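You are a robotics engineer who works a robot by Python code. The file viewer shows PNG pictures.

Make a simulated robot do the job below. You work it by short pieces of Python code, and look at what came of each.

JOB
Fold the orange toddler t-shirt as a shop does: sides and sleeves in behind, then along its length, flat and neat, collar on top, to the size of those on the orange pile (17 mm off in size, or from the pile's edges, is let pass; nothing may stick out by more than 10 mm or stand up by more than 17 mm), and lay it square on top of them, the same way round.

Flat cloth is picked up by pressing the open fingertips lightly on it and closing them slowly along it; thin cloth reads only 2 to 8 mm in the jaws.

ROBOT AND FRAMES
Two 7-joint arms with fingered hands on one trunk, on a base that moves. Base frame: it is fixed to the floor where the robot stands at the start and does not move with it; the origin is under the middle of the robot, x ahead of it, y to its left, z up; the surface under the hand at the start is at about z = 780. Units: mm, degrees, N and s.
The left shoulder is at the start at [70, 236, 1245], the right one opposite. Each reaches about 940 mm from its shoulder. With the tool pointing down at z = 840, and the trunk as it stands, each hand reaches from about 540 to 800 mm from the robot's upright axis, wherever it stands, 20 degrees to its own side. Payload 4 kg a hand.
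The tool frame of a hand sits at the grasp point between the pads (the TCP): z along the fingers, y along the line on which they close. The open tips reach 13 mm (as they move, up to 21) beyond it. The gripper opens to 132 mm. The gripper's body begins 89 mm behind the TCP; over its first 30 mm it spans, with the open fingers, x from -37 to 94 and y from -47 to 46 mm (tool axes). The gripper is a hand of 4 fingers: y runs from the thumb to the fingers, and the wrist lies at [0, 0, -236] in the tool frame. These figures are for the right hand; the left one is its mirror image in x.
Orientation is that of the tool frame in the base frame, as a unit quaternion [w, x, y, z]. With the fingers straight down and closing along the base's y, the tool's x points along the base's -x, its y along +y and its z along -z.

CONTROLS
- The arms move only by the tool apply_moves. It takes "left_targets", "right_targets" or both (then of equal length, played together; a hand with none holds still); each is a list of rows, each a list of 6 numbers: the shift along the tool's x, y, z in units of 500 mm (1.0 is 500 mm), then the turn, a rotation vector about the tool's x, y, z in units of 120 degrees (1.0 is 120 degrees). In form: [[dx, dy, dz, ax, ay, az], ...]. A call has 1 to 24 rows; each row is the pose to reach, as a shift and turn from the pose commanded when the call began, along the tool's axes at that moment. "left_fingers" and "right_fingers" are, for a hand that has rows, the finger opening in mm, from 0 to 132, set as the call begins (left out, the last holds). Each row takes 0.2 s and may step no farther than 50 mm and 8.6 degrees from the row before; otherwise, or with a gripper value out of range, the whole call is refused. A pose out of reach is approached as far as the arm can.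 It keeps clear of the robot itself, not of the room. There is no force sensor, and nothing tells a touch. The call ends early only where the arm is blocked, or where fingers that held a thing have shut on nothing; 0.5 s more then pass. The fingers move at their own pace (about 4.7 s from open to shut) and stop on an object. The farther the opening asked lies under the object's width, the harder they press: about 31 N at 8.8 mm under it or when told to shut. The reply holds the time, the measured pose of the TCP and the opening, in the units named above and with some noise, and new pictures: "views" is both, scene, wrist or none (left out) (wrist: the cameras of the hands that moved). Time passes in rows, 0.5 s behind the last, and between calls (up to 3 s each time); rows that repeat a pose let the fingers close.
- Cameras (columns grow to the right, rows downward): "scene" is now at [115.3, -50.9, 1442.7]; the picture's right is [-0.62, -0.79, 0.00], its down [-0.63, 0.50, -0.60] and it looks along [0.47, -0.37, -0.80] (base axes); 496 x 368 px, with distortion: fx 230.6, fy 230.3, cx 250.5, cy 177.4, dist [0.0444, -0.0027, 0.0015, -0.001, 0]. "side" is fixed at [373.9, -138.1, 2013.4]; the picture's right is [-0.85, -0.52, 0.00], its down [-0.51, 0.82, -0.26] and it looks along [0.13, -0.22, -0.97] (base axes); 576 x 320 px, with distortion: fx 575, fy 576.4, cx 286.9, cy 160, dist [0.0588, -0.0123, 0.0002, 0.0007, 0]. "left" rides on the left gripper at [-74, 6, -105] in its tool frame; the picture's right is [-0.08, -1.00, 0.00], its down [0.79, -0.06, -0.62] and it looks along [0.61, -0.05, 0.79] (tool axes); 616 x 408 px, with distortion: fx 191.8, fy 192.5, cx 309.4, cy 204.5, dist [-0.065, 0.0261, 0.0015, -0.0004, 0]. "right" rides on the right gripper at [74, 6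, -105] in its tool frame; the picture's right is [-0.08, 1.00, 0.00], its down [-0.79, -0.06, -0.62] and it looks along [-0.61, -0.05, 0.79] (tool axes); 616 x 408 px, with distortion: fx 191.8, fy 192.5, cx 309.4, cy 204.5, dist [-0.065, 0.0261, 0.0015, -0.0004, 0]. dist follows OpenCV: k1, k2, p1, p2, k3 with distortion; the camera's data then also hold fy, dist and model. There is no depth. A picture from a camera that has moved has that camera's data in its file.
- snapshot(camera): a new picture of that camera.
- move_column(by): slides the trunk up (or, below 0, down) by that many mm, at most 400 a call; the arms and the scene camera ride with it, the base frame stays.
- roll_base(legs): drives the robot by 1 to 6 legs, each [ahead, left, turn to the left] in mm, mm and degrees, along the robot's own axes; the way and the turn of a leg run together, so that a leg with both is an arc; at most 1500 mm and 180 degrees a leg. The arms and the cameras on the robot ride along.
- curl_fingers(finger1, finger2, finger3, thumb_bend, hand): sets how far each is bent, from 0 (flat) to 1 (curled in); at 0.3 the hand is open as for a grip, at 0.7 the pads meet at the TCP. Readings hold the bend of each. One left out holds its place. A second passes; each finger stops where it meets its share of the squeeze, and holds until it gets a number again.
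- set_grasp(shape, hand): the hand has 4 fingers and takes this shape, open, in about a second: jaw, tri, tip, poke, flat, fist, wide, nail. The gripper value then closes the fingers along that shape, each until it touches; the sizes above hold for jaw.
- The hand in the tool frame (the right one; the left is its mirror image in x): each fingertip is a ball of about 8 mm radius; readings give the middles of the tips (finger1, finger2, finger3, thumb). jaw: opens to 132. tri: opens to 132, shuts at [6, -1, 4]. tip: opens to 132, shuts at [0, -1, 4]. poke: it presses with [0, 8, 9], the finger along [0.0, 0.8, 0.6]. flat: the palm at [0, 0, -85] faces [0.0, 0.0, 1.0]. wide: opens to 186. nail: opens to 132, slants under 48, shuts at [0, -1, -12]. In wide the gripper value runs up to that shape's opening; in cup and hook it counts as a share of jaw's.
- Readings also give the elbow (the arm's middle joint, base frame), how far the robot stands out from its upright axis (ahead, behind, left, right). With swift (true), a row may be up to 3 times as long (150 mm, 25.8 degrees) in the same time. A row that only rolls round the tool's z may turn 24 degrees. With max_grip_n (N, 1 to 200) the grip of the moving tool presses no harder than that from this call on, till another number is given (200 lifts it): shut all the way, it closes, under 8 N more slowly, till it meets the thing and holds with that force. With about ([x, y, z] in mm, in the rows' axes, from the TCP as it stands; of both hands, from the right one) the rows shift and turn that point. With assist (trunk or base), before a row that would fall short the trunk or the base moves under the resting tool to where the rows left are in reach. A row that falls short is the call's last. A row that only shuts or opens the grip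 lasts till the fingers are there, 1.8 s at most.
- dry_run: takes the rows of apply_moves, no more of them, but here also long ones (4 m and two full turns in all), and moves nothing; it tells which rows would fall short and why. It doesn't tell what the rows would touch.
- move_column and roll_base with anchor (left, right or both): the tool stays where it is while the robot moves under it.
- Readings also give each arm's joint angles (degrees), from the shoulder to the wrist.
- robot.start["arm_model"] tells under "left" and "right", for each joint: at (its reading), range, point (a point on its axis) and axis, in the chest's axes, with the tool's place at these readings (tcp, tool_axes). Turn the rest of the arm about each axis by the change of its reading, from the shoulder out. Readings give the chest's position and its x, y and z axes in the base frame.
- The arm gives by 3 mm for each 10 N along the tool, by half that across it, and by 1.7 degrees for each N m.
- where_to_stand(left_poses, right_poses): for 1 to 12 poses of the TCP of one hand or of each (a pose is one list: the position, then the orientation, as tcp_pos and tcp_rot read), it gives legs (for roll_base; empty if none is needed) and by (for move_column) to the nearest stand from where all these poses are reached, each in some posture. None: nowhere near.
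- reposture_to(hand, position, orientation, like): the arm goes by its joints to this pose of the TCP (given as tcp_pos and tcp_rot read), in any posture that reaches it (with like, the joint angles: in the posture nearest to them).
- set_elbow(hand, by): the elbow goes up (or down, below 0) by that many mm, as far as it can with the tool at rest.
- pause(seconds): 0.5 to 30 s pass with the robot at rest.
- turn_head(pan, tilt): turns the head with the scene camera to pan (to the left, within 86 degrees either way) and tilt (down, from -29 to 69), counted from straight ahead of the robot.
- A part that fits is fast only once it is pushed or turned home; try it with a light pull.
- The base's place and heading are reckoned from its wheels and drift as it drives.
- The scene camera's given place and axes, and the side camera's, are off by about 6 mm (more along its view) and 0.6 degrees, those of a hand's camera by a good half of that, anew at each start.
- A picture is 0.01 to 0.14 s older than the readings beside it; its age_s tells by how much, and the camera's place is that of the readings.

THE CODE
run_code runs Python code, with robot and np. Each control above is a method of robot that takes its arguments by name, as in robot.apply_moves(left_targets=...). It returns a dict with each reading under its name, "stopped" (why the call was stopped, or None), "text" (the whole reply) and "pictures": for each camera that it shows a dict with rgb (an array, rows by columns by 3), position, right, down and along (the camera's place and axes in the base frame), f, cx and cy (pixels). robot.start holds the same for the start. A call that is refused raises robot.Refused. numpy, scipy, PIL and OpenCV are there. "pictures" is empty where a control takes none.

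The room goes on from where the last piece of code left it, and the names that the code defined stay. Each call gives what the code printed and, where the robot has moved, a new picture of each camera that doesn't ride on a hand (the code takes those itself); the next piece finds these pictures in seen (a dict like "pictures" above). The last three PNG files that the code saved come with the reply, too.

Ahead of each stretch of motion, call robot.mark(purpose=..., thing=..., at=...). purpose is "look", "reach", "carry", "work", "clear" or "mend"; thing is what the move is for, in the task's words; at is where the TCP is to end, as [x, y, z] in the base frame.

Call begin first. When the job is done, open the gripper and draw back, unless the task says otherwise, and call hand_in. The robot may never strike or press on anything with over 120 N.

Request:
begin()

```text
The code runs in /workdir/runs/start0.
t: 0.0
left_tcp_pos: [484.3, -54.7, 1069.1]
left_tcp_rot: [0.002, -0.003, 1.0, 0.003]
left_grip_width: 131.8
left_shape: jaw
left_bend: [0.3, 0.3, 0.3, 0.3]
left_fingertips: [[-22.9, 73.9, 5.4], [-0.7, 74.0, 4.5], [24.0, 73.7, 4.7], [-0.1, -75.9, 4.1]]
left_joint angles: [124.8, 1.0, -109.4, 92.4, -70.1, 33.6, -88.4]
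left_elbow: [362.0, 212.0, 1435.0]
right_tcp_pos: [447.2, -524.1, 1054.1]
right_tcp_rot: [0.0, 0.0, 1.0, 0.001]
right_grip_width: 131.9
right_shape: jaw
right_bend: [0.3, 0.3, 0.3, 0.3]
right_fingertips: [[23.4, 74.8, 4.5], [0.1, 74.4, 5.0], [-22.8, 73.6, 5.7], [-0.1, -74.3, 3.4]]
right_joint angles: [-17.0, 122.8, 8.4, 100.1, -72.6, 28.6, 22.0]
right_elbow: [156.0, -525.1, 1420.1]
trunk travel left (down, up): [-725.0, 215.0]
robot x, y, heading: [1.6, 1.0, 0.0]
stands out: [580.0, 290.0, 300.0, 610.0]
chest position: [3.7, -2.5, 1245.1]
chest axes: [[1.0, 0.0, -0.0032], [0.0, 1.0, 0.002], [0.0032, -0.002, 1.0]]
head pan, tilt: [-38.3, 53.2]
at 0 s; pictures: scene, side
```

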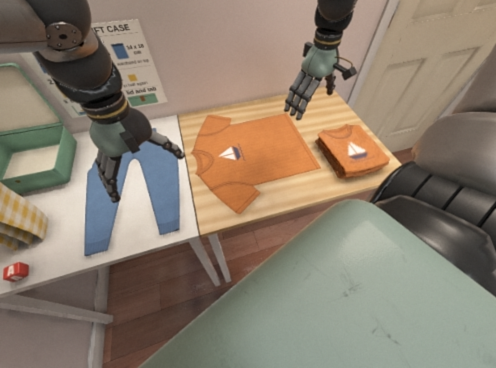

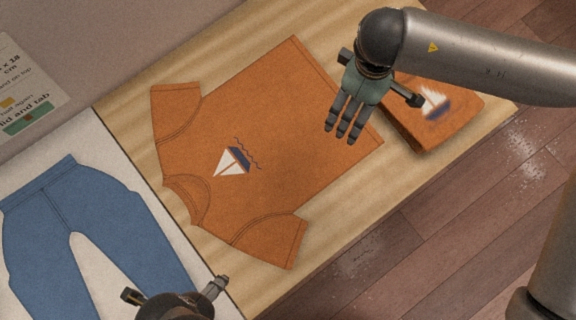

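```python
from PIL import Image
import cv2, os
print(robot.start.keys())
print(robot.start['arm_model'])
P={}
for c in ['scene','side','left','right']:
    r=robot.snapshot(camera=c)
    p=r['pictures'][c]
    P[c]=p
    print(c,{k:v for k,v in p.items() if k!='rgb'})
def save(p,name,s=3,crop=None):
    im=p['rgb'] if isinstance(p,dict) else p
    if crop: im=im[crop[1]:crop[3],crop[0]:crop[2]]
    im=cv2.resize(im,None,fx=s,fy=s,interpolation=cv2.INTER_CUBIC)
    Image.fromarray(im).save(name)
save(P['scene'],'scene.png',4,(160,70,420,260))
save(P['side'],'side.png',3)
save(P['right'],'right.png',2)
save(P['left'],'left.png',2)
print(os.getcwd())
```

```text
dict_keys(['stopped', 'text', 't', 'left_tcp_pos', 'left_tcp_rot', 'left_grip_width', 'left_shape', 'left_bend', 'left_fingertips', 'left_joint angles', 'left_elbow', 'right_tcp_pos', 'right_tcp_rot', 'right_grip_width', 'right_shape', 'right_bend', 'right_fingertips', 'right_joint angles', 'right_elbow', 'trunk travel left (down, up)', 'robot x, y, heading', 'stands out', 'chest position', 'chest axes', 'head pan, tilt', 'pictures', 'arm_model'])
{'left': {'at': [124.81, 1.04, -109.43, 92.36, -70.06, 33.63, -88.37], 'range': [[-66.0, 170.0], [-23.0, 147.0], [-147.0, 147.0], [2.0, 144.0], [-84.0, 84.0], [-115.0, 115.0], [-172.0, 172.0]], 'point': [[66.1, 164.8, 0.2], [66.1, 238.1, 0.0], [151.4, 240.1, 59.7], [357.0, 215.1, 191.0], [430.8, -49.8, 129.0], [474.9, -50.6, 64.1], [475.5, -50.5, 9.1]], 'axis': [[0.0, -1.0, 0.002], [-0.5734, 0.0017, 0.8193], [-0.8191, -0.0193, -0.5733], [0.5358, 0.331, -0.7767], [-0.8269, 0.0196, -0.562], [0.0222, 0.9998, 0.0023], [-0.0099, -0.0021, 0.9999]], 'slides': [False, False, False, False, False, False, False], 'tcp': [477.3, -50.1, -172.3], 'tool_axes': [[-0.9999, -0.0062, -0.01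], [-0.0062, 1.0, 0.0021], [0.0099, 0.0021, -0.9999]]}, 'right': {'at': [-16.97, 122.79, 8.4, 100.13, -72.62, 28.64, 22.04], 'range': [[-66.0, 170.0], [-23.0, 147.0], [-147.0, 147.0], [2.0, 144.0], [-84.0, 84.0], [-115.0, 115.0], [-172.0, 172.0]], 'point': [[66.1, -159.7, 0.8], [66.1, -233.0, 1.0], [82.4, -320.5, 55.2], [151.2, -522.1, 176.4], [424.8, -484.5, 119.5], [439.3, -519.5, 50.7], [439.6, -519.6, -4.3]], 'axis': [[0.0, -1.0, 0.002], [-0.9574, 0.0006, 0.2888], [0.1564, -0.8396, 0.5202], [0.1003, 0.5374, 0.8373], [0.3268, -0.8127, 0.4824], [0.9268, 0.3756, 0.0047], [0.0057, -0.0015, -1.0]], 'slides': [False, False, False, False, False, False, False], 'tcp': [440.6, -519.8, -185.6], 'tool_axes': [[-1.0, -0.0003, -0.0057], [-0.0003, 1.0, -0.0015], [0.0057, -0.0015, -1.0]]}}
scene {'position': array([ 115.3,  -50.9, 1442.7]), 'right': array([-6.193e-01, -7.851e-01,  4.000e-04]), 'down': array([-0.6308,  0.4973, -0.5957]), 'along': array([ 0.4675, -0.3692, -0.8032]), 'f': 230.6, 'cx': 250.5, 'cy': 177.4, 'fy': 230.3, 'dist': array([ 0.0444, -0.0027,  0.0015, -0.001 ,  0.    ]), 'model': 'radial', 'age_s': 0.031}
side {'position': array([ 373.9, -138.1, 2013.4]), 'right': array([-0.852 , -0.5235,  0.    ]), 'down': array([-0.5059,  0.8233, -0.2576]), 'along': array([ 0.1348, -0.2194, -0.9663]), 'f': 575.0, 'cx': 286.9, 'cy': 160.0, 'fy': 576.4, 'dist': array([ 0.0588, -0.0123,  0.0002,  0.0007,  0.    ]), 'model': 'radial', 'age_s': 0.101}
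left {'position': array([ 558.4,  -48.2, 1174.1]), 'right': array([ 0.0834, -0.9965, -0.0067]), 'down': array([-0.7872, -0.07  ,  0.6127]), 'along': array([-0.611 , -0.0459, -0.7903]), 'f': 191.8, 'cx': 309.4, 'cy': 204.5, 'fy': 192.5, 'dist': array([-0.065 ,  0.0261,  0.0015, -0.0004,  0.    ]), 'model': 'radial', 'age_s': 0.029}
right {'position': array([ 374. , -519.8, 1159.5]), 'right': array([0.0775, 0.997 , 0.0033]), 'down': array([ 0.7848, -0.0629,  0.6166]), 'along': array([ 0.6149, -0.0451, -0.7872]), 'f': 191.8, 'cx': 309.4, 'cy': 204.5, 'fy': 192.5, 'dist': array([-0.065 ,  0.0261,  0.0015, -0.0004,  0.    ]), 'model': 'radial', 'age_s': 0.035}
/workdir/runs/start0
at 0 s; pictures: side.png, right.png, left.png
```

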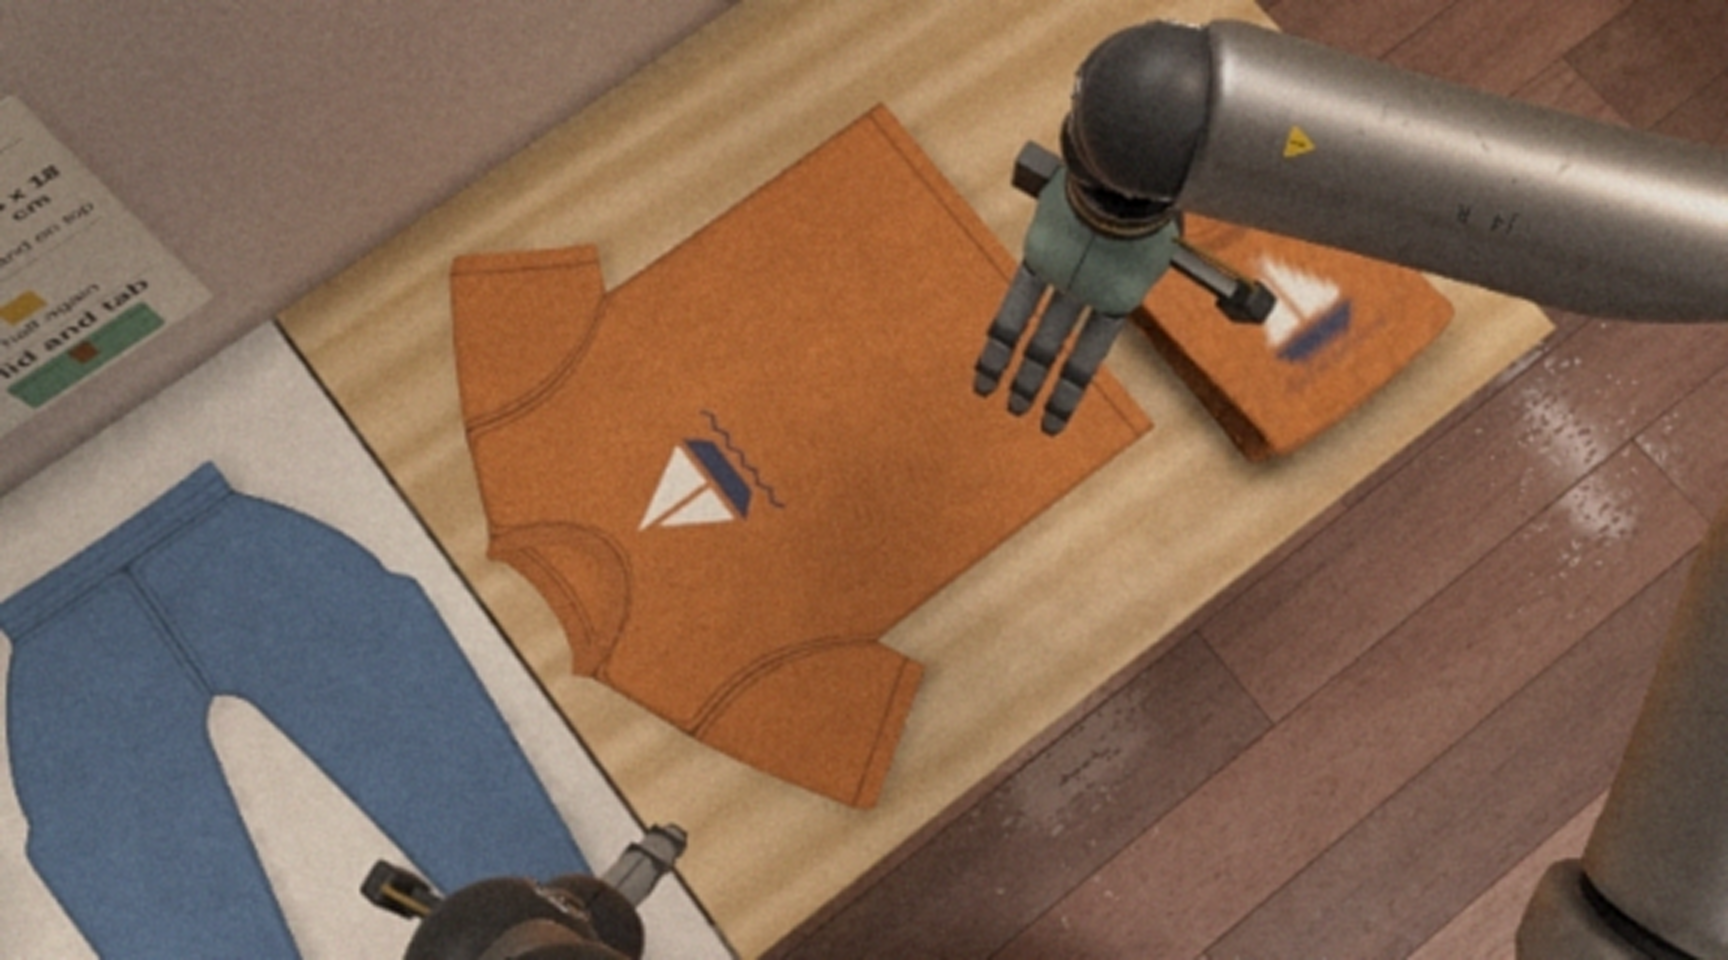

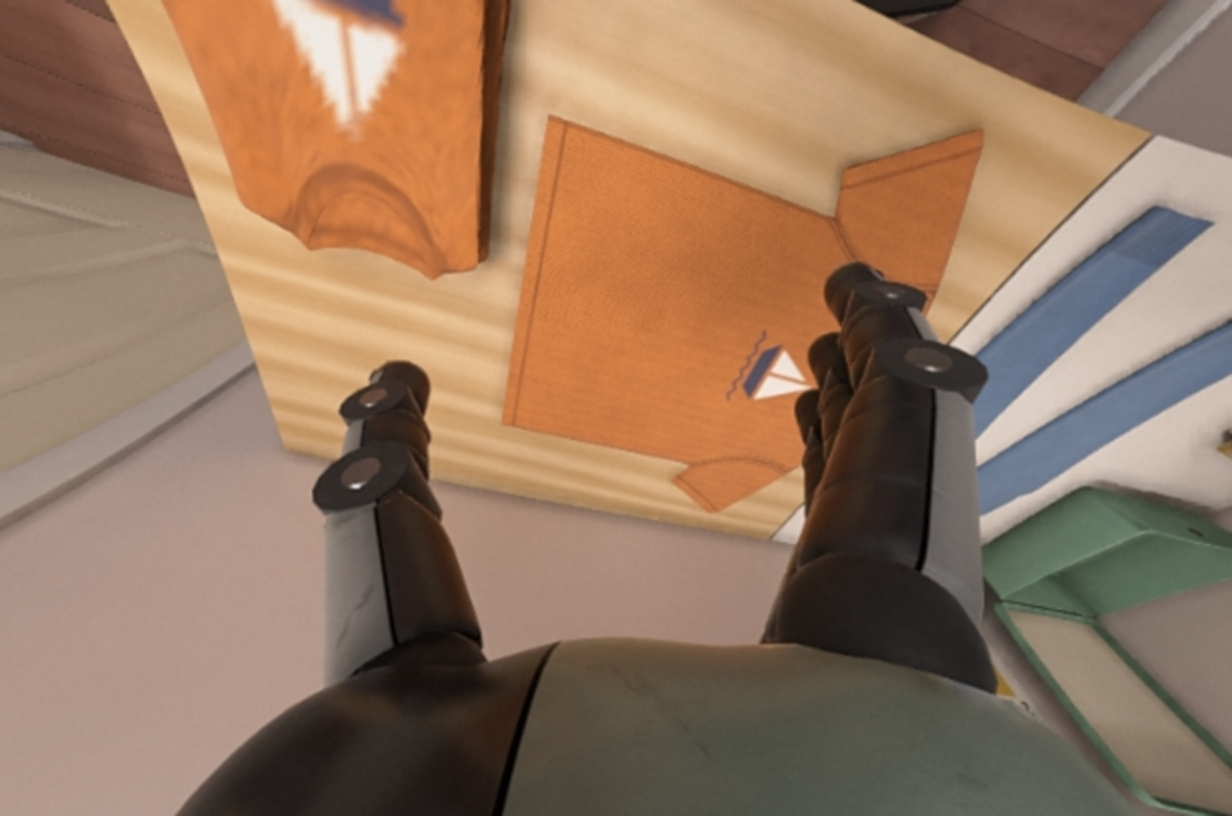

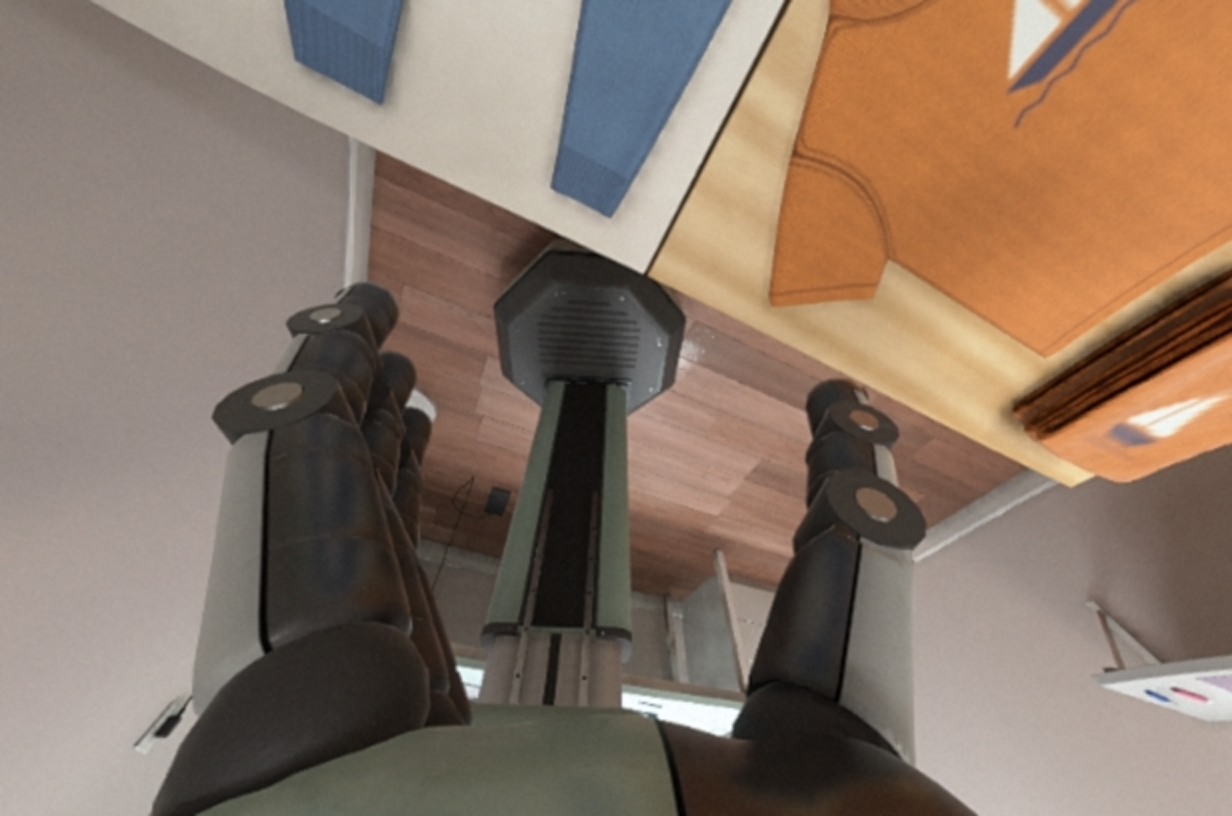

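View /workdir/runs/start0/scene.png

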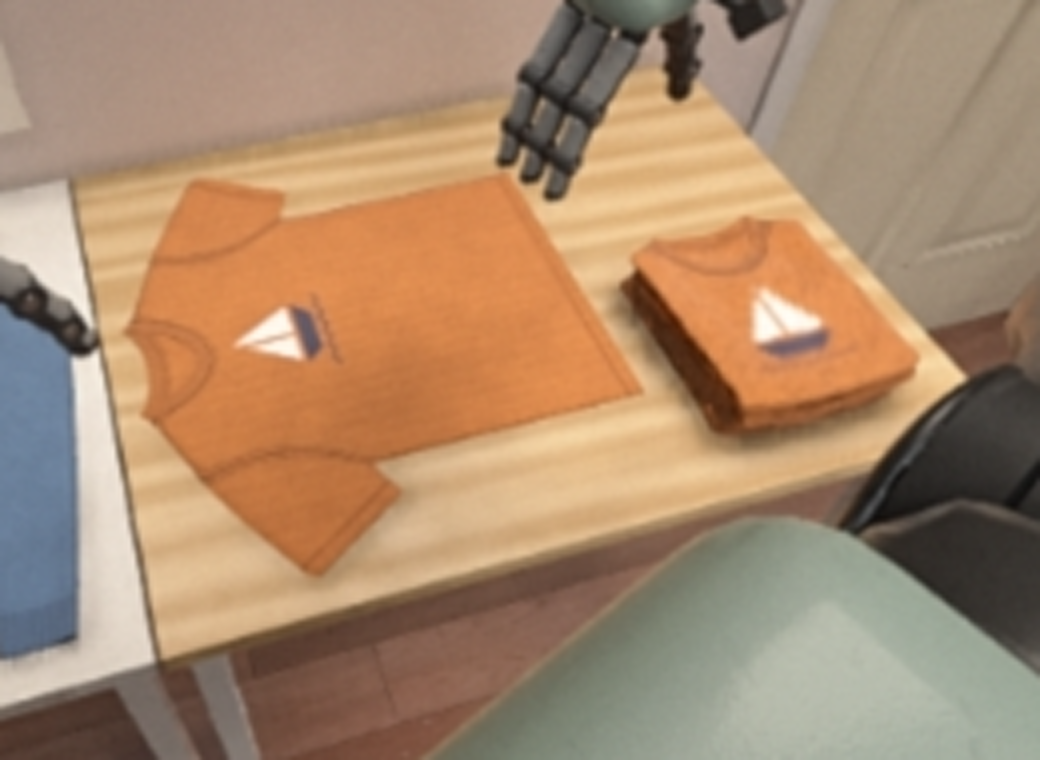

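```python
def proj(p,X):
    X=np.atleast_2d(np.array(X,float))-p['position']
    z=X@p['along']; x=X@p['right']/z; y=X@p['down']/z
    k1,k2,p1,p2,k3=p['dist']; r2=x*x+y*y
    f=1+k1*r2+k2*r2**2+k3*r2**3
    xd=x*f+2*p1*x*y+p2*(r2+2*x*x); yd=y*f+p1*(r2+2*y*y)+2*p2*x*y
    o=np.stack([p['f']*xd+p['cx'],p['fy']*yd+p['cy']],1)
    o[z<1]=-1e4
    return o
def ray(p,uv):
    K=np.array([[p['f'],0,p['cx']],[0,p['fy'],p['cy']],[0,0,1]])
    n=cv2.undistortPointsIter(np.array(uv,float).reshape(-1,1,2),K,np.array(p['dist']),None,None,(3,100,1e-9)).reshape(-1,2)
    d=n[:,:1]*p['right']+n[:,1:]*p['down']+p['along']
    return d/np.linalg.norm(d,axis=1,keepdims=True)
def bp(p,uv,z):
    d=ray(p,uv); t=(z-p['position'][2])/d[:,2]
    return p['position']+d*t[:,None]
def tri(obs):
    A=np.zeros((3,3));b=np.zeros(3);L=[]
    for p,uv in obs:
        d=ray(p,uv)[0];M=np.eye(3)-np.outer(d,d);A+=M;b+=M@p['position'];L.append((M,p['position']))
    X=np.linalg.solve(A,b)
    return X.round(1),[round(float(np.linalg.norm(M@(X-c))),1) for M,c in L]
def snap(c,n=6):
    ims=[]
    for i in range(n):
        p=robot.snapshot(camera=c)['pictures'][c]; ims.append(p['rgb'].astype(float))
    p=dict(p); p['rgb']=np.mean(ims,0).round().astype(np.uint8); return p
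def ortho(p,z,name=None,xr=(230,900),yr=(-850,-50),s=1.6,grid=50,pts=None):
    # up = +x, left = +y
    H=int((xr[1]-xr[0])*s);W=int((yr[1]-yr[0])*s)
    xs=xr[1]-np.arange(H)/s; ys=yr[1]-np.arange(W)/s
    X,Y=np.meshgrid(xs,ys,indexing='ij')
    uv=proj(p,np.stack([X.ravel(),Y.ravel(),np.full(X.size,z)],1)).astype(np.float32)
    im=cv2.remap(p['rgb'],uv[:,0].reshape(H,W),uv[:,1].reshape(H,W),cv2.INTER_CUBIC)
    if grid:
        ov=im.copy()
        for x in range(int(np.ceil(xr[0]/grid)*grid),int(xr[1])+1,grid):
            r=int(round((xr[1]-x)*s)); cv2.line(ov,(0,r),(W,r),(0,255,255),1); cv2.putText(im,str(x),(2,r-2),0,0.45,(0,0,0),1); cv2.putText(ov,str(x),(2,r-2),0,0.45,(0,0,0),1)
        for y in range(int(np.ceil(yr[0]/grid)*grid),int(yr[1])+1,grid):
            c=int(round((yr[1]-y)*s)); cv2.line(ov,(c,0),(c,H),(0,255,255),1); cv2.putText(im,str(y),(c+2,12),0,0.45,(0,0,0),1); cv2.putText(ov,str(y),(c+2,12),0,0.45,(0,0,0),1)
        im=cv2.addWeighted(im,0.7,ov,0.3,0)
    if pts is not None:
        for q in pts: cv2.circle(im,(int(round((yr[1]-q[1])*s)),int(round((xr[1]-q[0])*s))),3,(0,0,255),-1)
    if name: Image.fromarray(im).save(name)
    return im
for c in P: P[c]=snap(c,8)
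P0=dict(P)
def S(u,v): return (P['side'],[(u+.5)/3-.5,(v+.5)/3-.5])
def C(u,v): return (P['scene'],[160+(u+.5)/4-.5,70+(v+.5)/4-.5])
def R(u,v): return (P['right'],[(u+.5)/2-.5,(v+.5)/2-.5])
def L(u,v): return (P['left'],[(u+.5)/2-.5,(v+.5)/2-.5])
pts={'hem near':[S(1154,427),C(642,392),R(550,115),L(1046,357)],
'hem far':[S(881,102),C(511,174),R(502,424)],
'nsleeve top':[S(873,809),C(319,577),R(983,129),L(771,305)],
'nsleeve bot':[S(923,665),C(401,490),R(844,169),L(874,297)],
'narmpit':[S(880,638),C(375,462),R(836,217),L(889,259)],
'fsleeve top':[S(452,256),C(191,181),R(714,512)],
'fsleeve bot':[S(596,245),C(284,191),R(673,481)],
'table corner near':[C(162,665),R(1152,135),L(648,274)],
'table far':[S(274,320),C(71,181),R(772,539)],
'sail tip':[S(638,531),C(233,347)],
'pile sail tip':[S(1258,257),C(764,285),R(352,135)],
'pile collar L':[C(657,241),R(435,279)],
'pile collar R':[C(747,216),R(310,249)],
'pile corner NL':[S(1275,450),C(742,412)],
'pile corner NR':[S(1453,312),C(918,360)],
'pile corner FL':[C(632,256),R(478,267)],
'pile corner FR':[C(800,222),R(241,203)],
}
for k,o in pts.items(): print(k,*tri(o))
ortho(P['side'],782,'o1.png');ortho(P['scene'],782,'o2.png');ortho(P['right'],782,'o3.png')
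```

```text
hem near [ 376.5 -572.8  785. ] [8.8, 6.7, 8.9, 5.7]
hem far [ 685.7 -697.   779.3] [12.3, 11.9, 2.5]
nsleeve top [ 408.5 -225.4  783.9] [8.6, 11.0, 6.8, 4.8]
nsleeve bot [ 429.8 -330.3  785.6] [9.3, 8.5, 8.0, 3.2]
narmpit [ 467.4 -329.4  784.6] [7.4, 10.7, 7.7, 5.4]
fsleeve top [ 897.5 -410.1  779.3] [9.1, 10.9, 6.4]
fsleeve bot [ 808.2 -475.7  787.1] [9.4, 10.3, 4.8]
table corner near [425.6 -92.9 778.9] [9.3, 4.4, 8.5]
table far [ 979.7 -301.9  780.9] [12.3, 14.6, 5.0]
sail tip [ 661.3 -309.6  780.5] [10.7, 10.7]
pile sail tip [ 370.5 -696.7  853.9] [11.0, 8.5, 3.0]
pile collar L [ 467.4 -679.9  847.5] [1.6, 1.6]
pile collar R [ 434.2 -768.7  851.7] [0.8, 0.8]
pile corner NL [ 295.3 -582.1  836.4] [7.1, 7.1]
pile corner NR [ 237.1 -733.2  846.7] [6.2, 6.2]
pile corner FL [ 459.9 -636.1  858.4] [0.4, 0.4]
pile corner FR [ 399.4 -804.3  848.1] [1.0, 1.0]
at 0 s; pictures: o1.png, o2.png, o3.png
```

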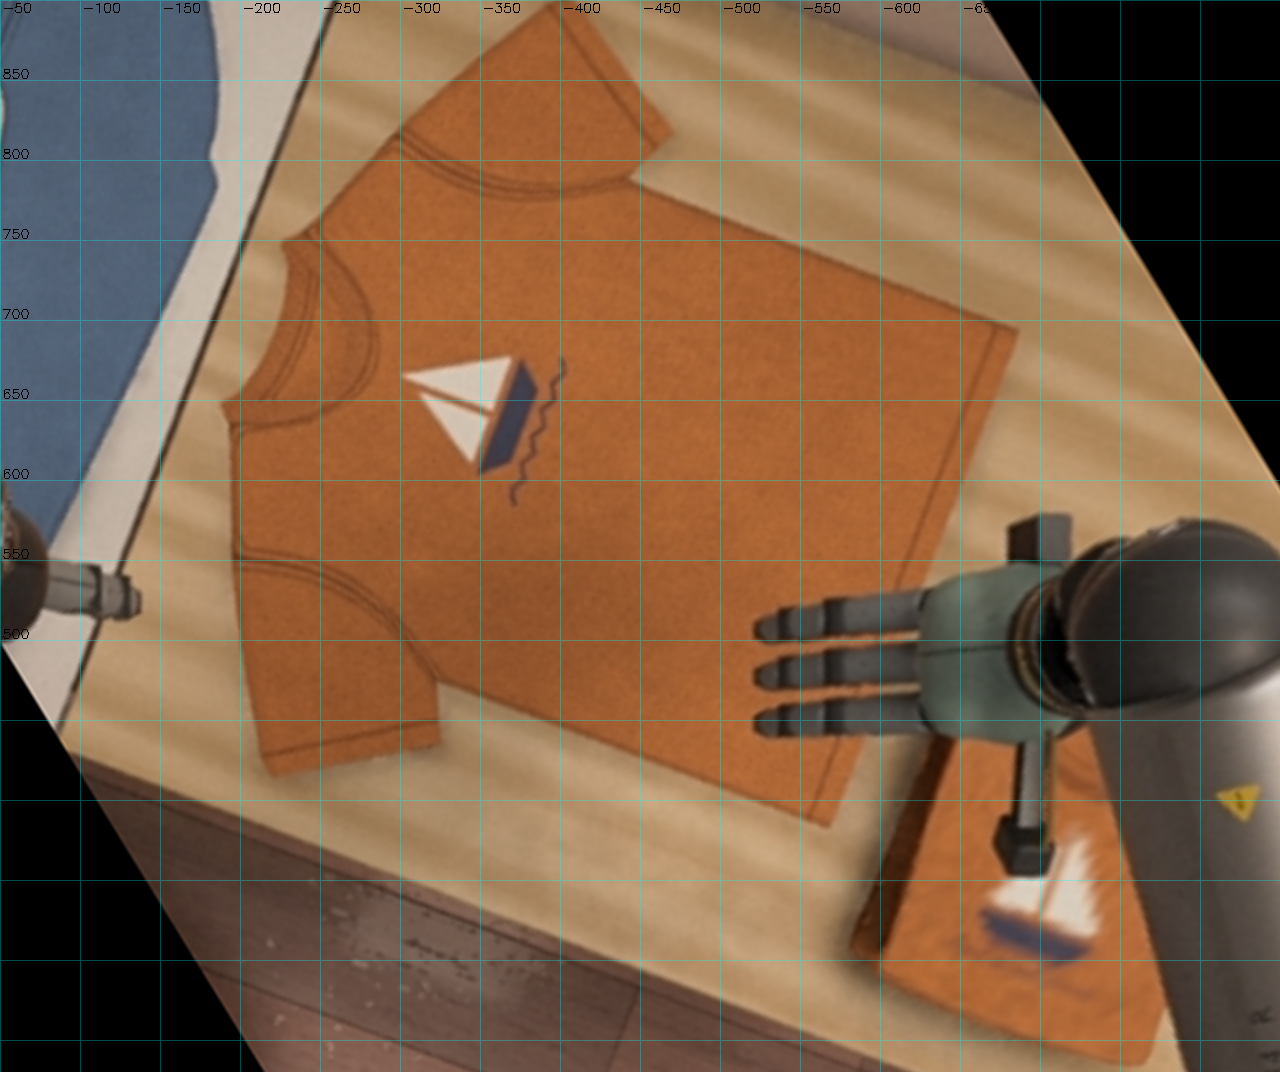

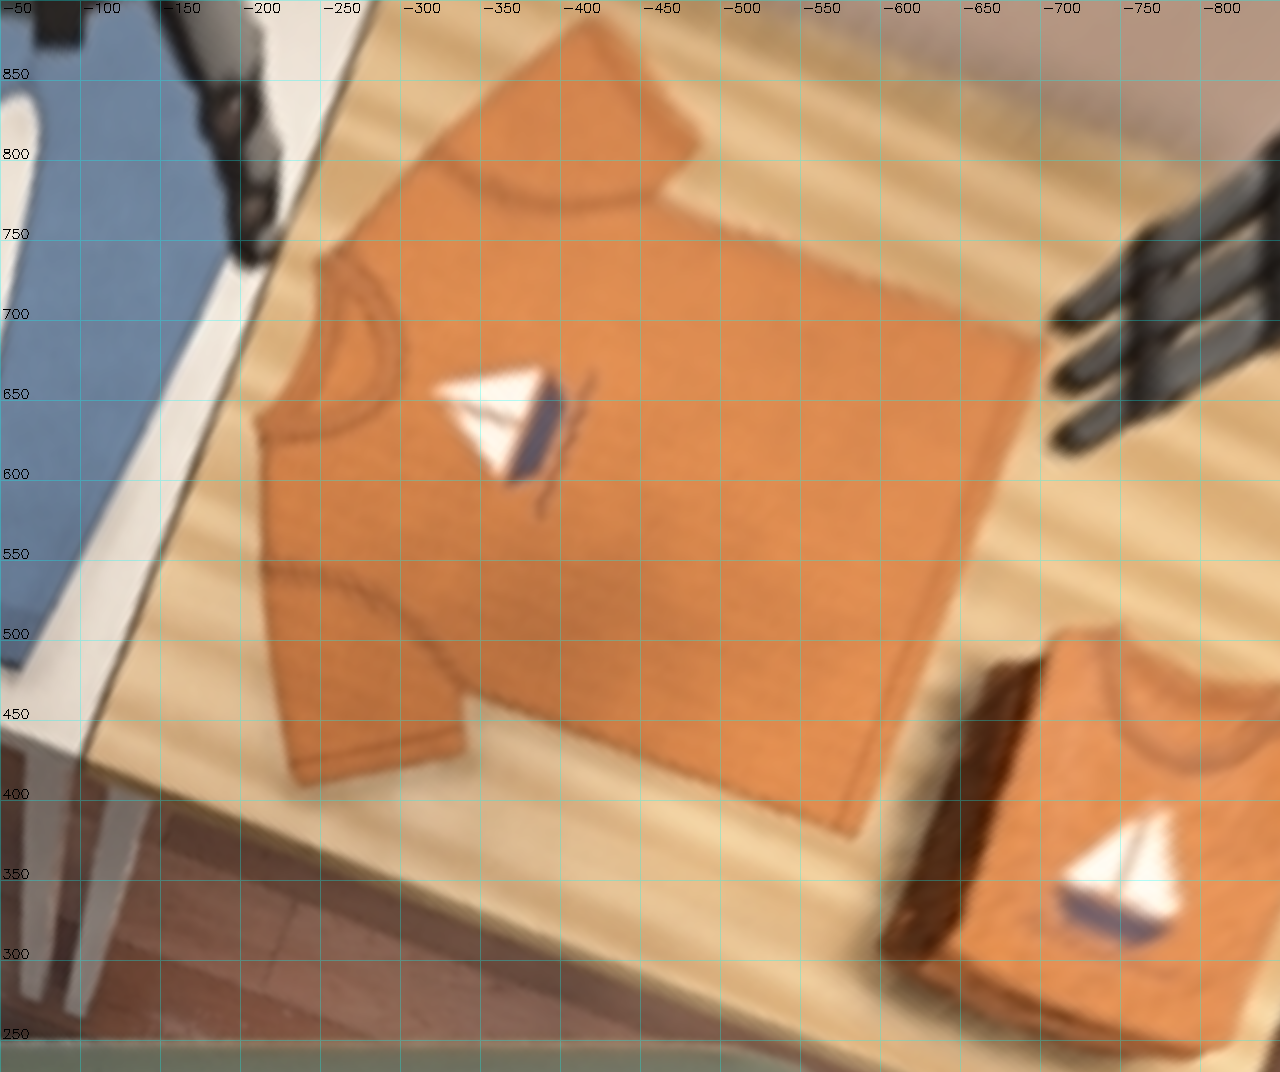

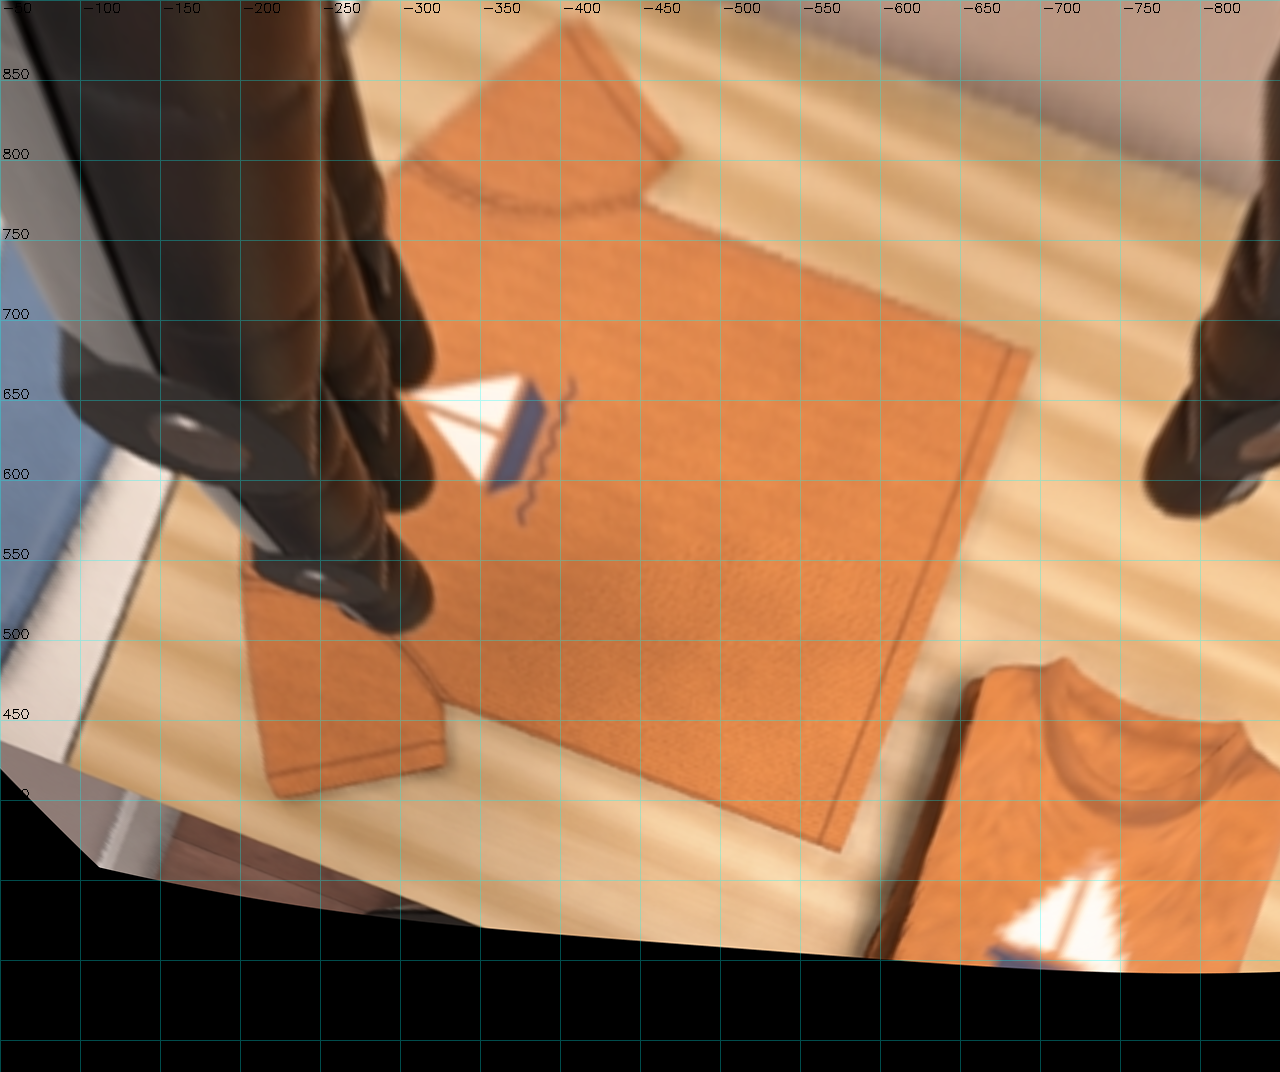

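```python
def savem(p,name,s,crop,pts=[]):
    im=p['rgb'][crop[1]:crop[3],crop[0]:crop[2]]
    im=cv2.resize(im,None,fx=s,fy=s,interpolation=cv2.INTER_CUBIC)
    if len(pts):
        for q in proj(p,pts):
            cv2.circle(im,(int(round((q[0]-crop[0]+.5)*s-.5)),int(round((q[1]-crop[1]+.5)*s-.5))),3,(0,255,0),-1)
    Image.fromarray(im).save(name)
from scipy.spatial.transform import Rotation as Rot
def q2R(q): return Rot.from_quat([q[1],q[2],q[3],q[0]]).as_matrix()
def R2q(Rm):
    q=Rot.from_matrix(Rm).as_quat(); return [float(q[3]),float(q[0]),float(q[1]),float(q[2])]
def tips(r,h): return np.array(r[h+'_tcp_pos'])+np.array(r[h+'_fingertips'])@q2R(r[h+'_tcp_rot']).T
st=robot.start
T0=np.vstack([tips(st,'left'),tips(st,'right')])
print(T0.round(1))
savem(P['scene'],'a.png',5,(80,40,400,220),T0)
savem(P['side'],'b.png',4,(100,20,540,320),T0)
savem(P['right'],'c.png',4,(40,0,440,260),T0)
```

```text
[[ 506.8   19.4 1064.2]
 [ 484.6   19.3 1065. ]
 [ 459.9   18.9 1064.7]
 [ 484.9 -130.6 1064.5]
 [ 423.8 -449.3 1049.7]
 [ 447.1 -449.7 1049.2]
 [ 470.  -450.5 1048.5]
 [ 447.3 -598.4 1050.6]]
at 0 s; pictures: a.png, b.png, c.png
```

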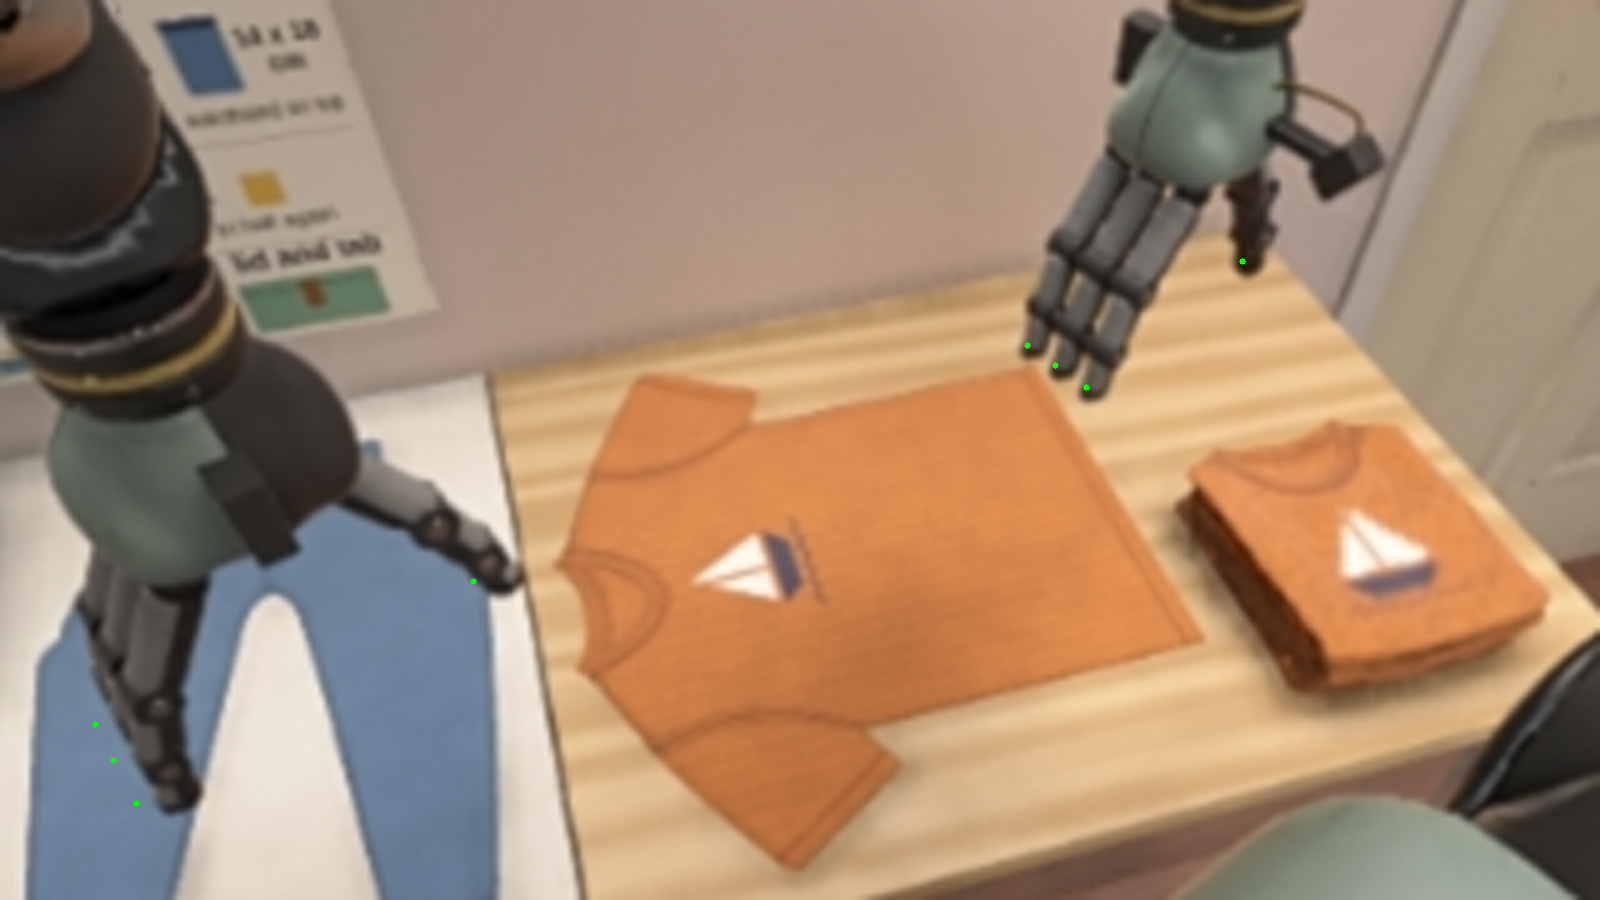

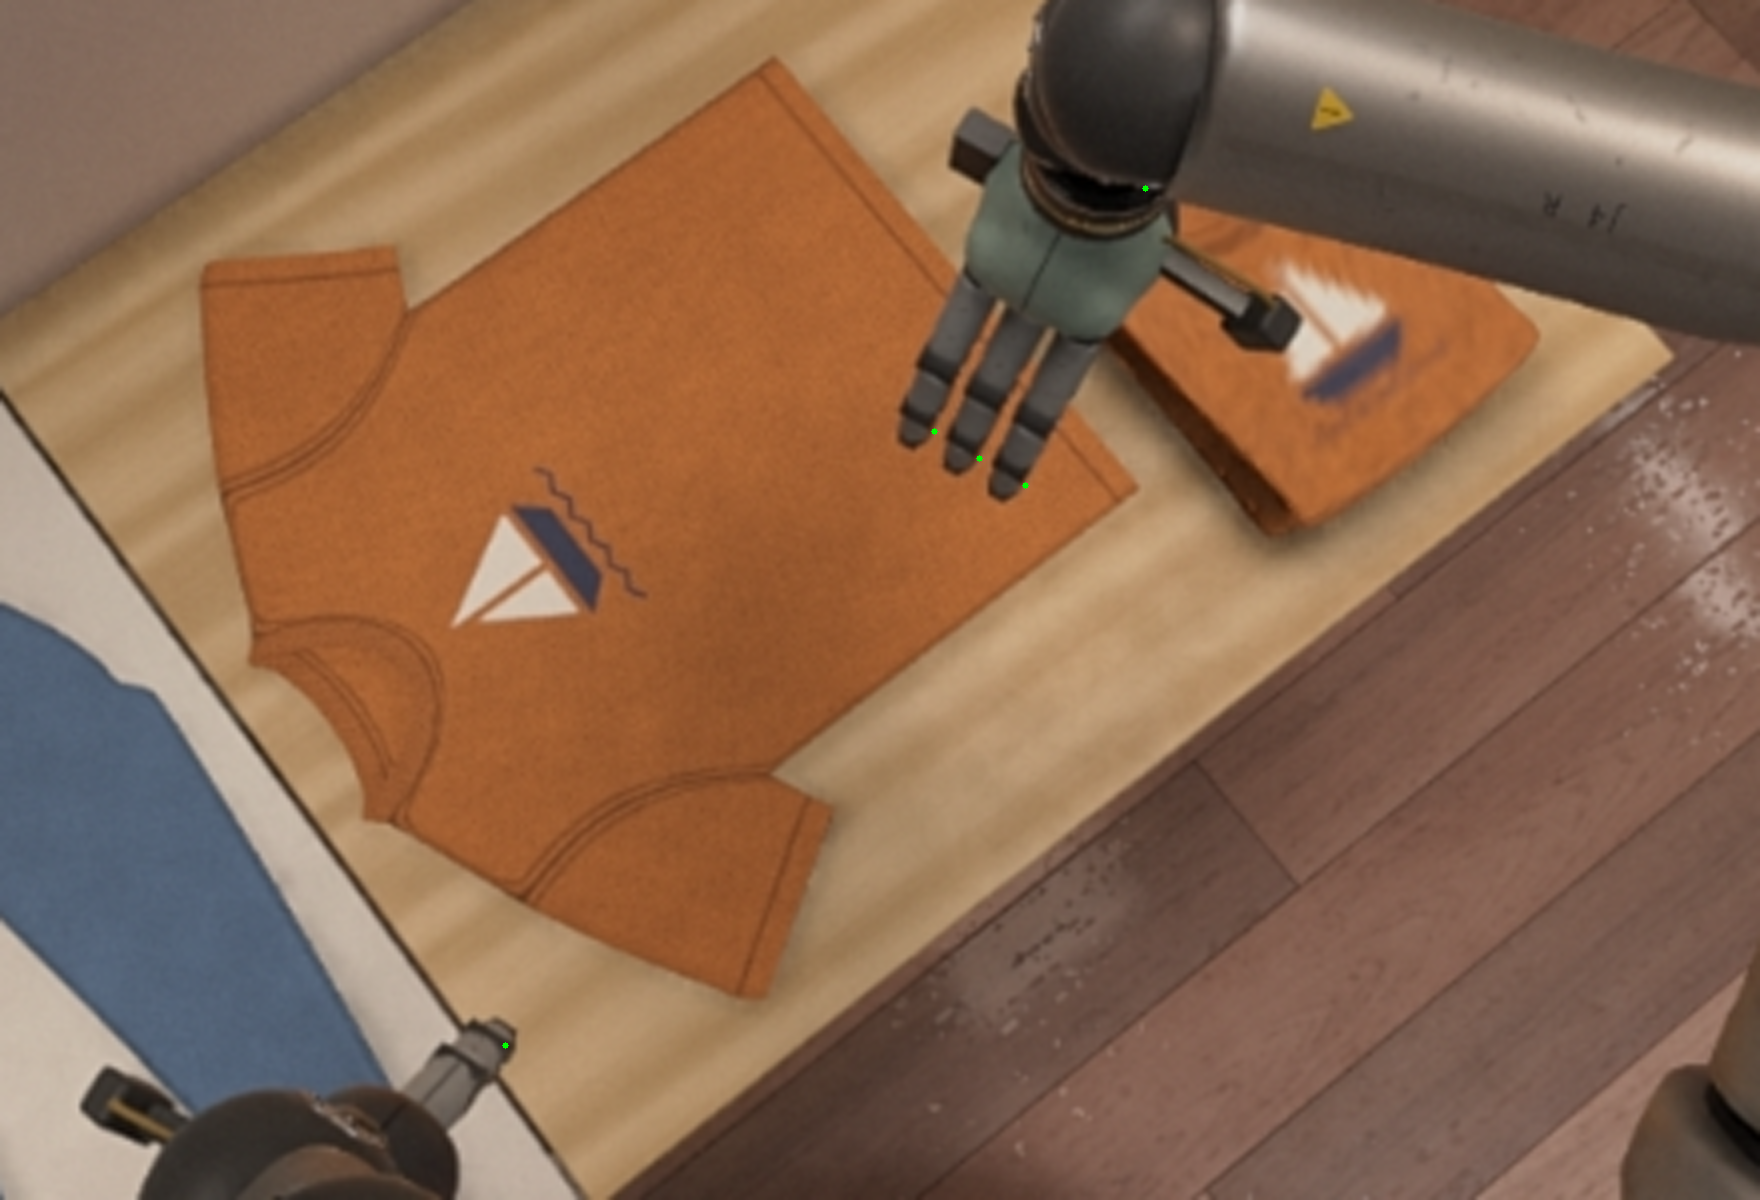

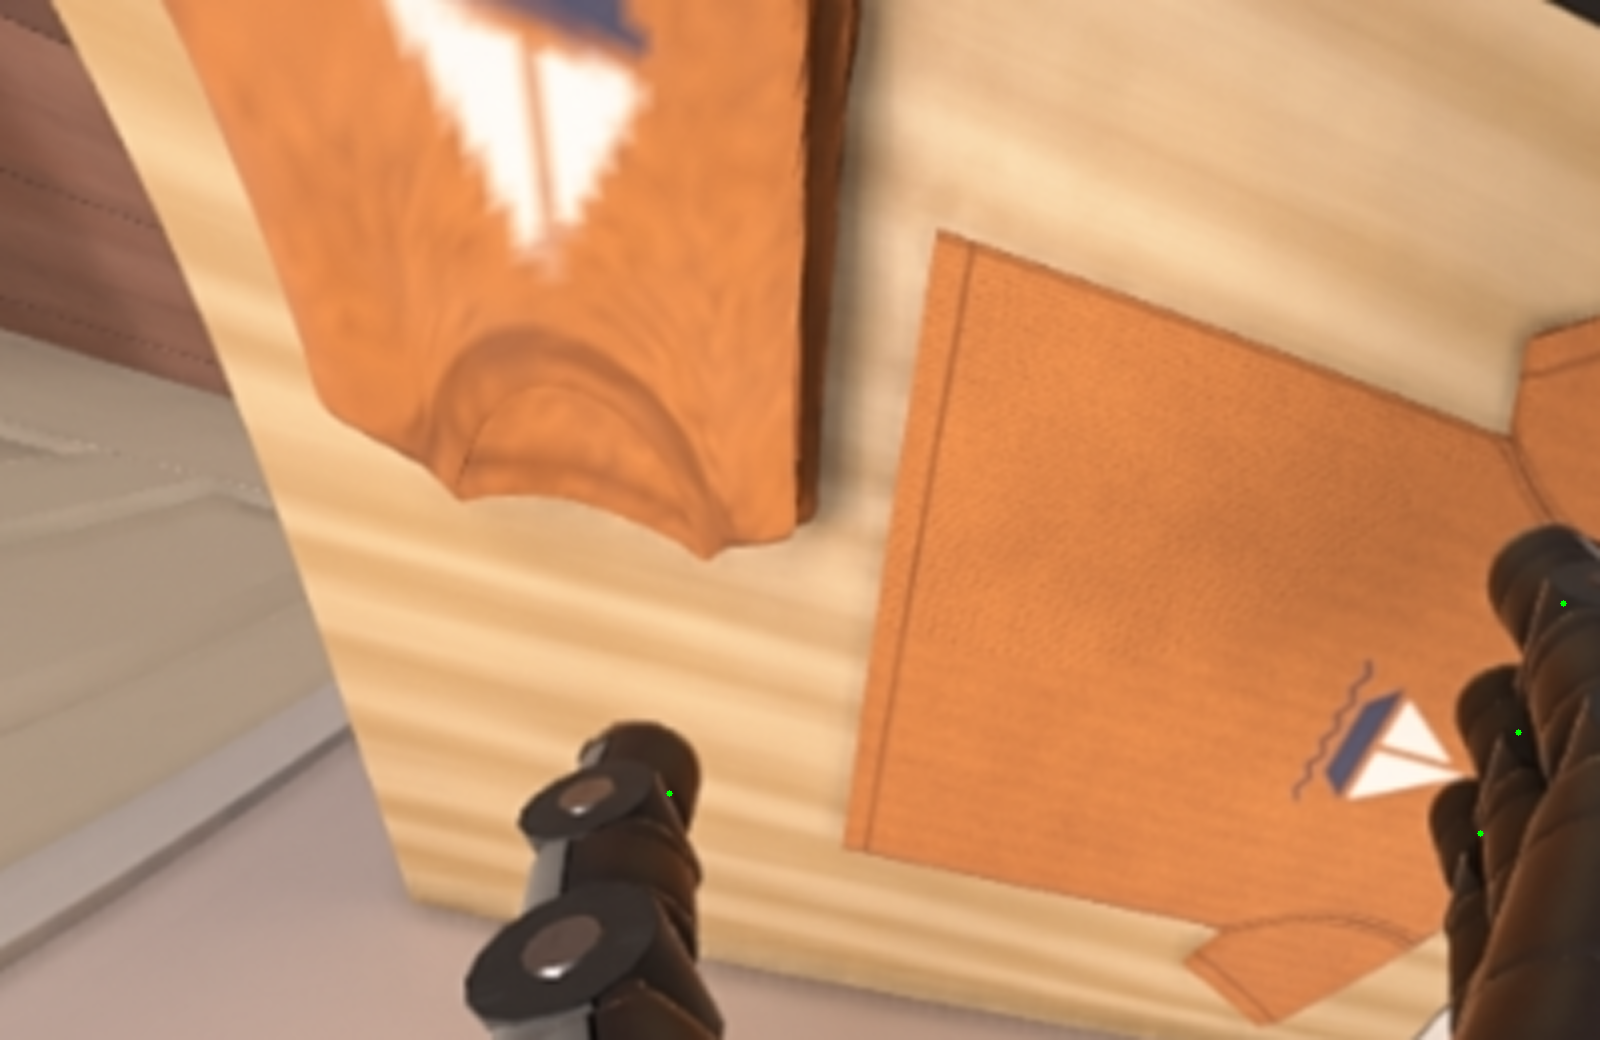

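```python
from scipy.optimize import least_squares
def px(crop,s): return lambda u,v:[crop[0]+(u+.5)/s-.5,crop[1]+(v+.5)/s-.5]
a=px((80,40),5);b=px((100,20),4);c=px((40,0),4);l=px((0,0),2);r2=px((0,0),2)
feat={
'hemN':dict(scene=a(1204,640),side=b(1139,488),right=c(938,229),left=l(1046,357)),
'hemF':dict(scene=a(1037,367),side=b(775,56),right=c(843,848)),
'nsT':dict(scene=a(799,872),side=b(764,1000),right=r2(983,129),left=l(771,305)),
'nsB':dict(scene=a(902,763),side=b(833,806),right=c(1528,337),left=l(874,297)),
'nA':dict(scene=a(868,727),side=b(773,771),right=c(1512,436),left=l(889,259)),
'fsT':dict(scene=a(639,375),side=b(203,263),right=c(1266,1026)),
'fsB':dict(scene=a(757,390),side=b(396,246),right=c(1184,962)),
'fA':dict(scene=a(750,427),side=b(408,311),right=c(1219,928)),
'sail':dict(scene=a(691,583),side=b(451,629)),
'sailF':dict(scene=a(759,533),side=b(502,514),right=c(1346,800)),
'sailN':dict(scene=a(780,601),side=b(581,612),right=c(1407,700),left=l(1008,82)),
'colF':dict(scene=a(555,565),side=b(249,664)),
'colN':dict(scene=a(576,669),side=b(364,820)),
'tN':dict(scene=[200.1,235.9],right=r2(1152,135),left=l(648,274)),
'tF':dict(scene=a(488,374),side=[90.9,106.3],right=r2(772,539)),
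'tFR':dict(scene=a(1237,233),right=c(412,897)),
}
tipobs=[('scene',4,a(1095,386)),('scene',5,a(1063,365)),('scene',6,a(1033,344)),('scene',7,a(1248,260)),('scene',3,a(503,575)),('scene',2,a(175,790)),
('side',4,b(1005,484)),('side',5,b(960,457)),('side',6,b(914,431)),('side',3,b(495,1040)),
('right',7,c(650,772)),('right',4,c(1545,578)),('right',5,c(1503,712))]
def corr(p,d):
    q=dict(p);A=np.stack([p['right'],p['down'],p['along']],1)
    U,_,Vt=np.linalg.svd(A);A=U@Vt
    A2=A@Rot.from_rotvec(np.radians(d[3:6])).as_matrix()
    q['position']=p['position']+A@d[:3];q['right'],q['down'],q['along']=A2.T
    return q
cams=['scene','side','right','left'];names=list(feat)
def unpack(x):
    D={k:x[6*i:6*i+6] for i,k in enumerate(cams)}
    return D,x[24],x[25:28],x[28:31],x[31:].reshape(-1,2)
def res(x):
    D,z0,eL,eR,XY=unpack(x);o=[]
    Q={k:corr(P0[k],D[k]) for k in cams}
    for k in cams:
        sg=np.array([5,5,8,.5,.5,.5]) if k in('scene','side') else np.array([3,3,4,.35,.35,.35])
        o+=list(D[k]/sg)
    Q['left']['position']=Q['left']['position']+eL;Q['right']['position']=Q['right']['position']+eR
    o+=list(eL/2.2)+list(eR/2.2)+[(z0-780)/5]
    for n,xy in zip(names,XY):
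        for k,uv in feat[n].items():
            o+=list((proj(Q[k],[xy[0],xy[1],z0+(0 if n[0]=='t' else 2)])[0]-uv)/0.6)
    for k,i,uv in tipobs:
        o+=list((proj(Q[k],T0[i]+(eL if i<4 else eR))[0]-uv)/(3 if k=='right' else 1))
    return np.array(o)
x0=np.r_[np.zeros(24),780,np.zeros(6),np.array([bp(P0['scene'],feat[n]['scene'],782)[0,:2] for n in names]).ravel()]
sol=least_squares(res,x0,loss='soft_l1')
D,z0,eL,eR,XY=unpack(sol.x)
print({k:v.round(2) for k,v in D.items()},z0,eL,eR,np.sqrt(np.mean(sol.fun**2)),np.abs(sol.fun).max())
F=dict(zip(names,XY))
d=F['tF']-F['tN'];d2=F['tFR']-F['tF'];print(np.degrees(np.arctan2(d[1],d[0])),np.degrees(np.arctan2(d2[1],d2[0]))+90)
TH=-20.7
def Rz(a): return Rot.from_euler('z',a,degrees=True).as_matrix()
for n in names: print(n,(Rz(-TH)[:2,:2]@F[n]).round(1))
def toT(p):
    q=dict(p)
    for k in('position','right','down','along'): q[k]=Rz(-TH)@p[k]
    return q
Q0={k:toT(corr(P0[k],D[k])) for k in cams}
Q0['left']['position']+=Rz(-TH)@eL;Q0['right']['position']+=Rz(-TH)@eR
ortho(Q0['side'],z0+2,'o1.png',xr=(400,1050),yr=(-700,150))
ortho(Q0['scene'],850,'o2.png',xr=(400,750),yr=(-700,-350),s=3,grid=25)
ortho(Q0['right'],850,'o3.png',xr=(400,750),yr=(-700,-350),s=3,grid=25)
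```

```text
{'scene': array([ -2.53,   2.1 , -12.49,  -0.22,  -0.51,   0.04]), 'side': array([-2.23, -0.89,  0.76, -0.12,  0.55, -0.03]), 'right': array([ 0.91,  3.22,  1.25, -0.12,  0.48,  0.01]), 'left': array([ 1.79,  2.12,  4.89, -0.21, -0.14,  0.26])} 785.789549970451 [-1.52575317 -1.17293898  0.57035426] [ 1.16298247  0.26465792 -1.94957964] 0.7044983563691973 4.049764044993178
-20.65425053704395 -21.288706929640284
hemN [ 550.6 -401.1]
hemF [ 880.  -402.5]
nsT [458.  -64.5]
nsB [ 514.4 -156.1]
nA [ 549.7 -140.7]
fsT [975.7 -64.6]
fsB [ 919.5 -157.1]
fA [ 882.3 -141.4]
sail [719.1 -51.9]
sailF [ 755.3 -113. ]
sailN [ 683.2 -113.6]
colF [770.   45.5]
colN [662.9  45.7]
tN [430.  67.]
tF [1016.5   67.5]
tFR [1008.8 -685.6]
at 0 s; pictures: o1.png, o2.png, o3.png
```

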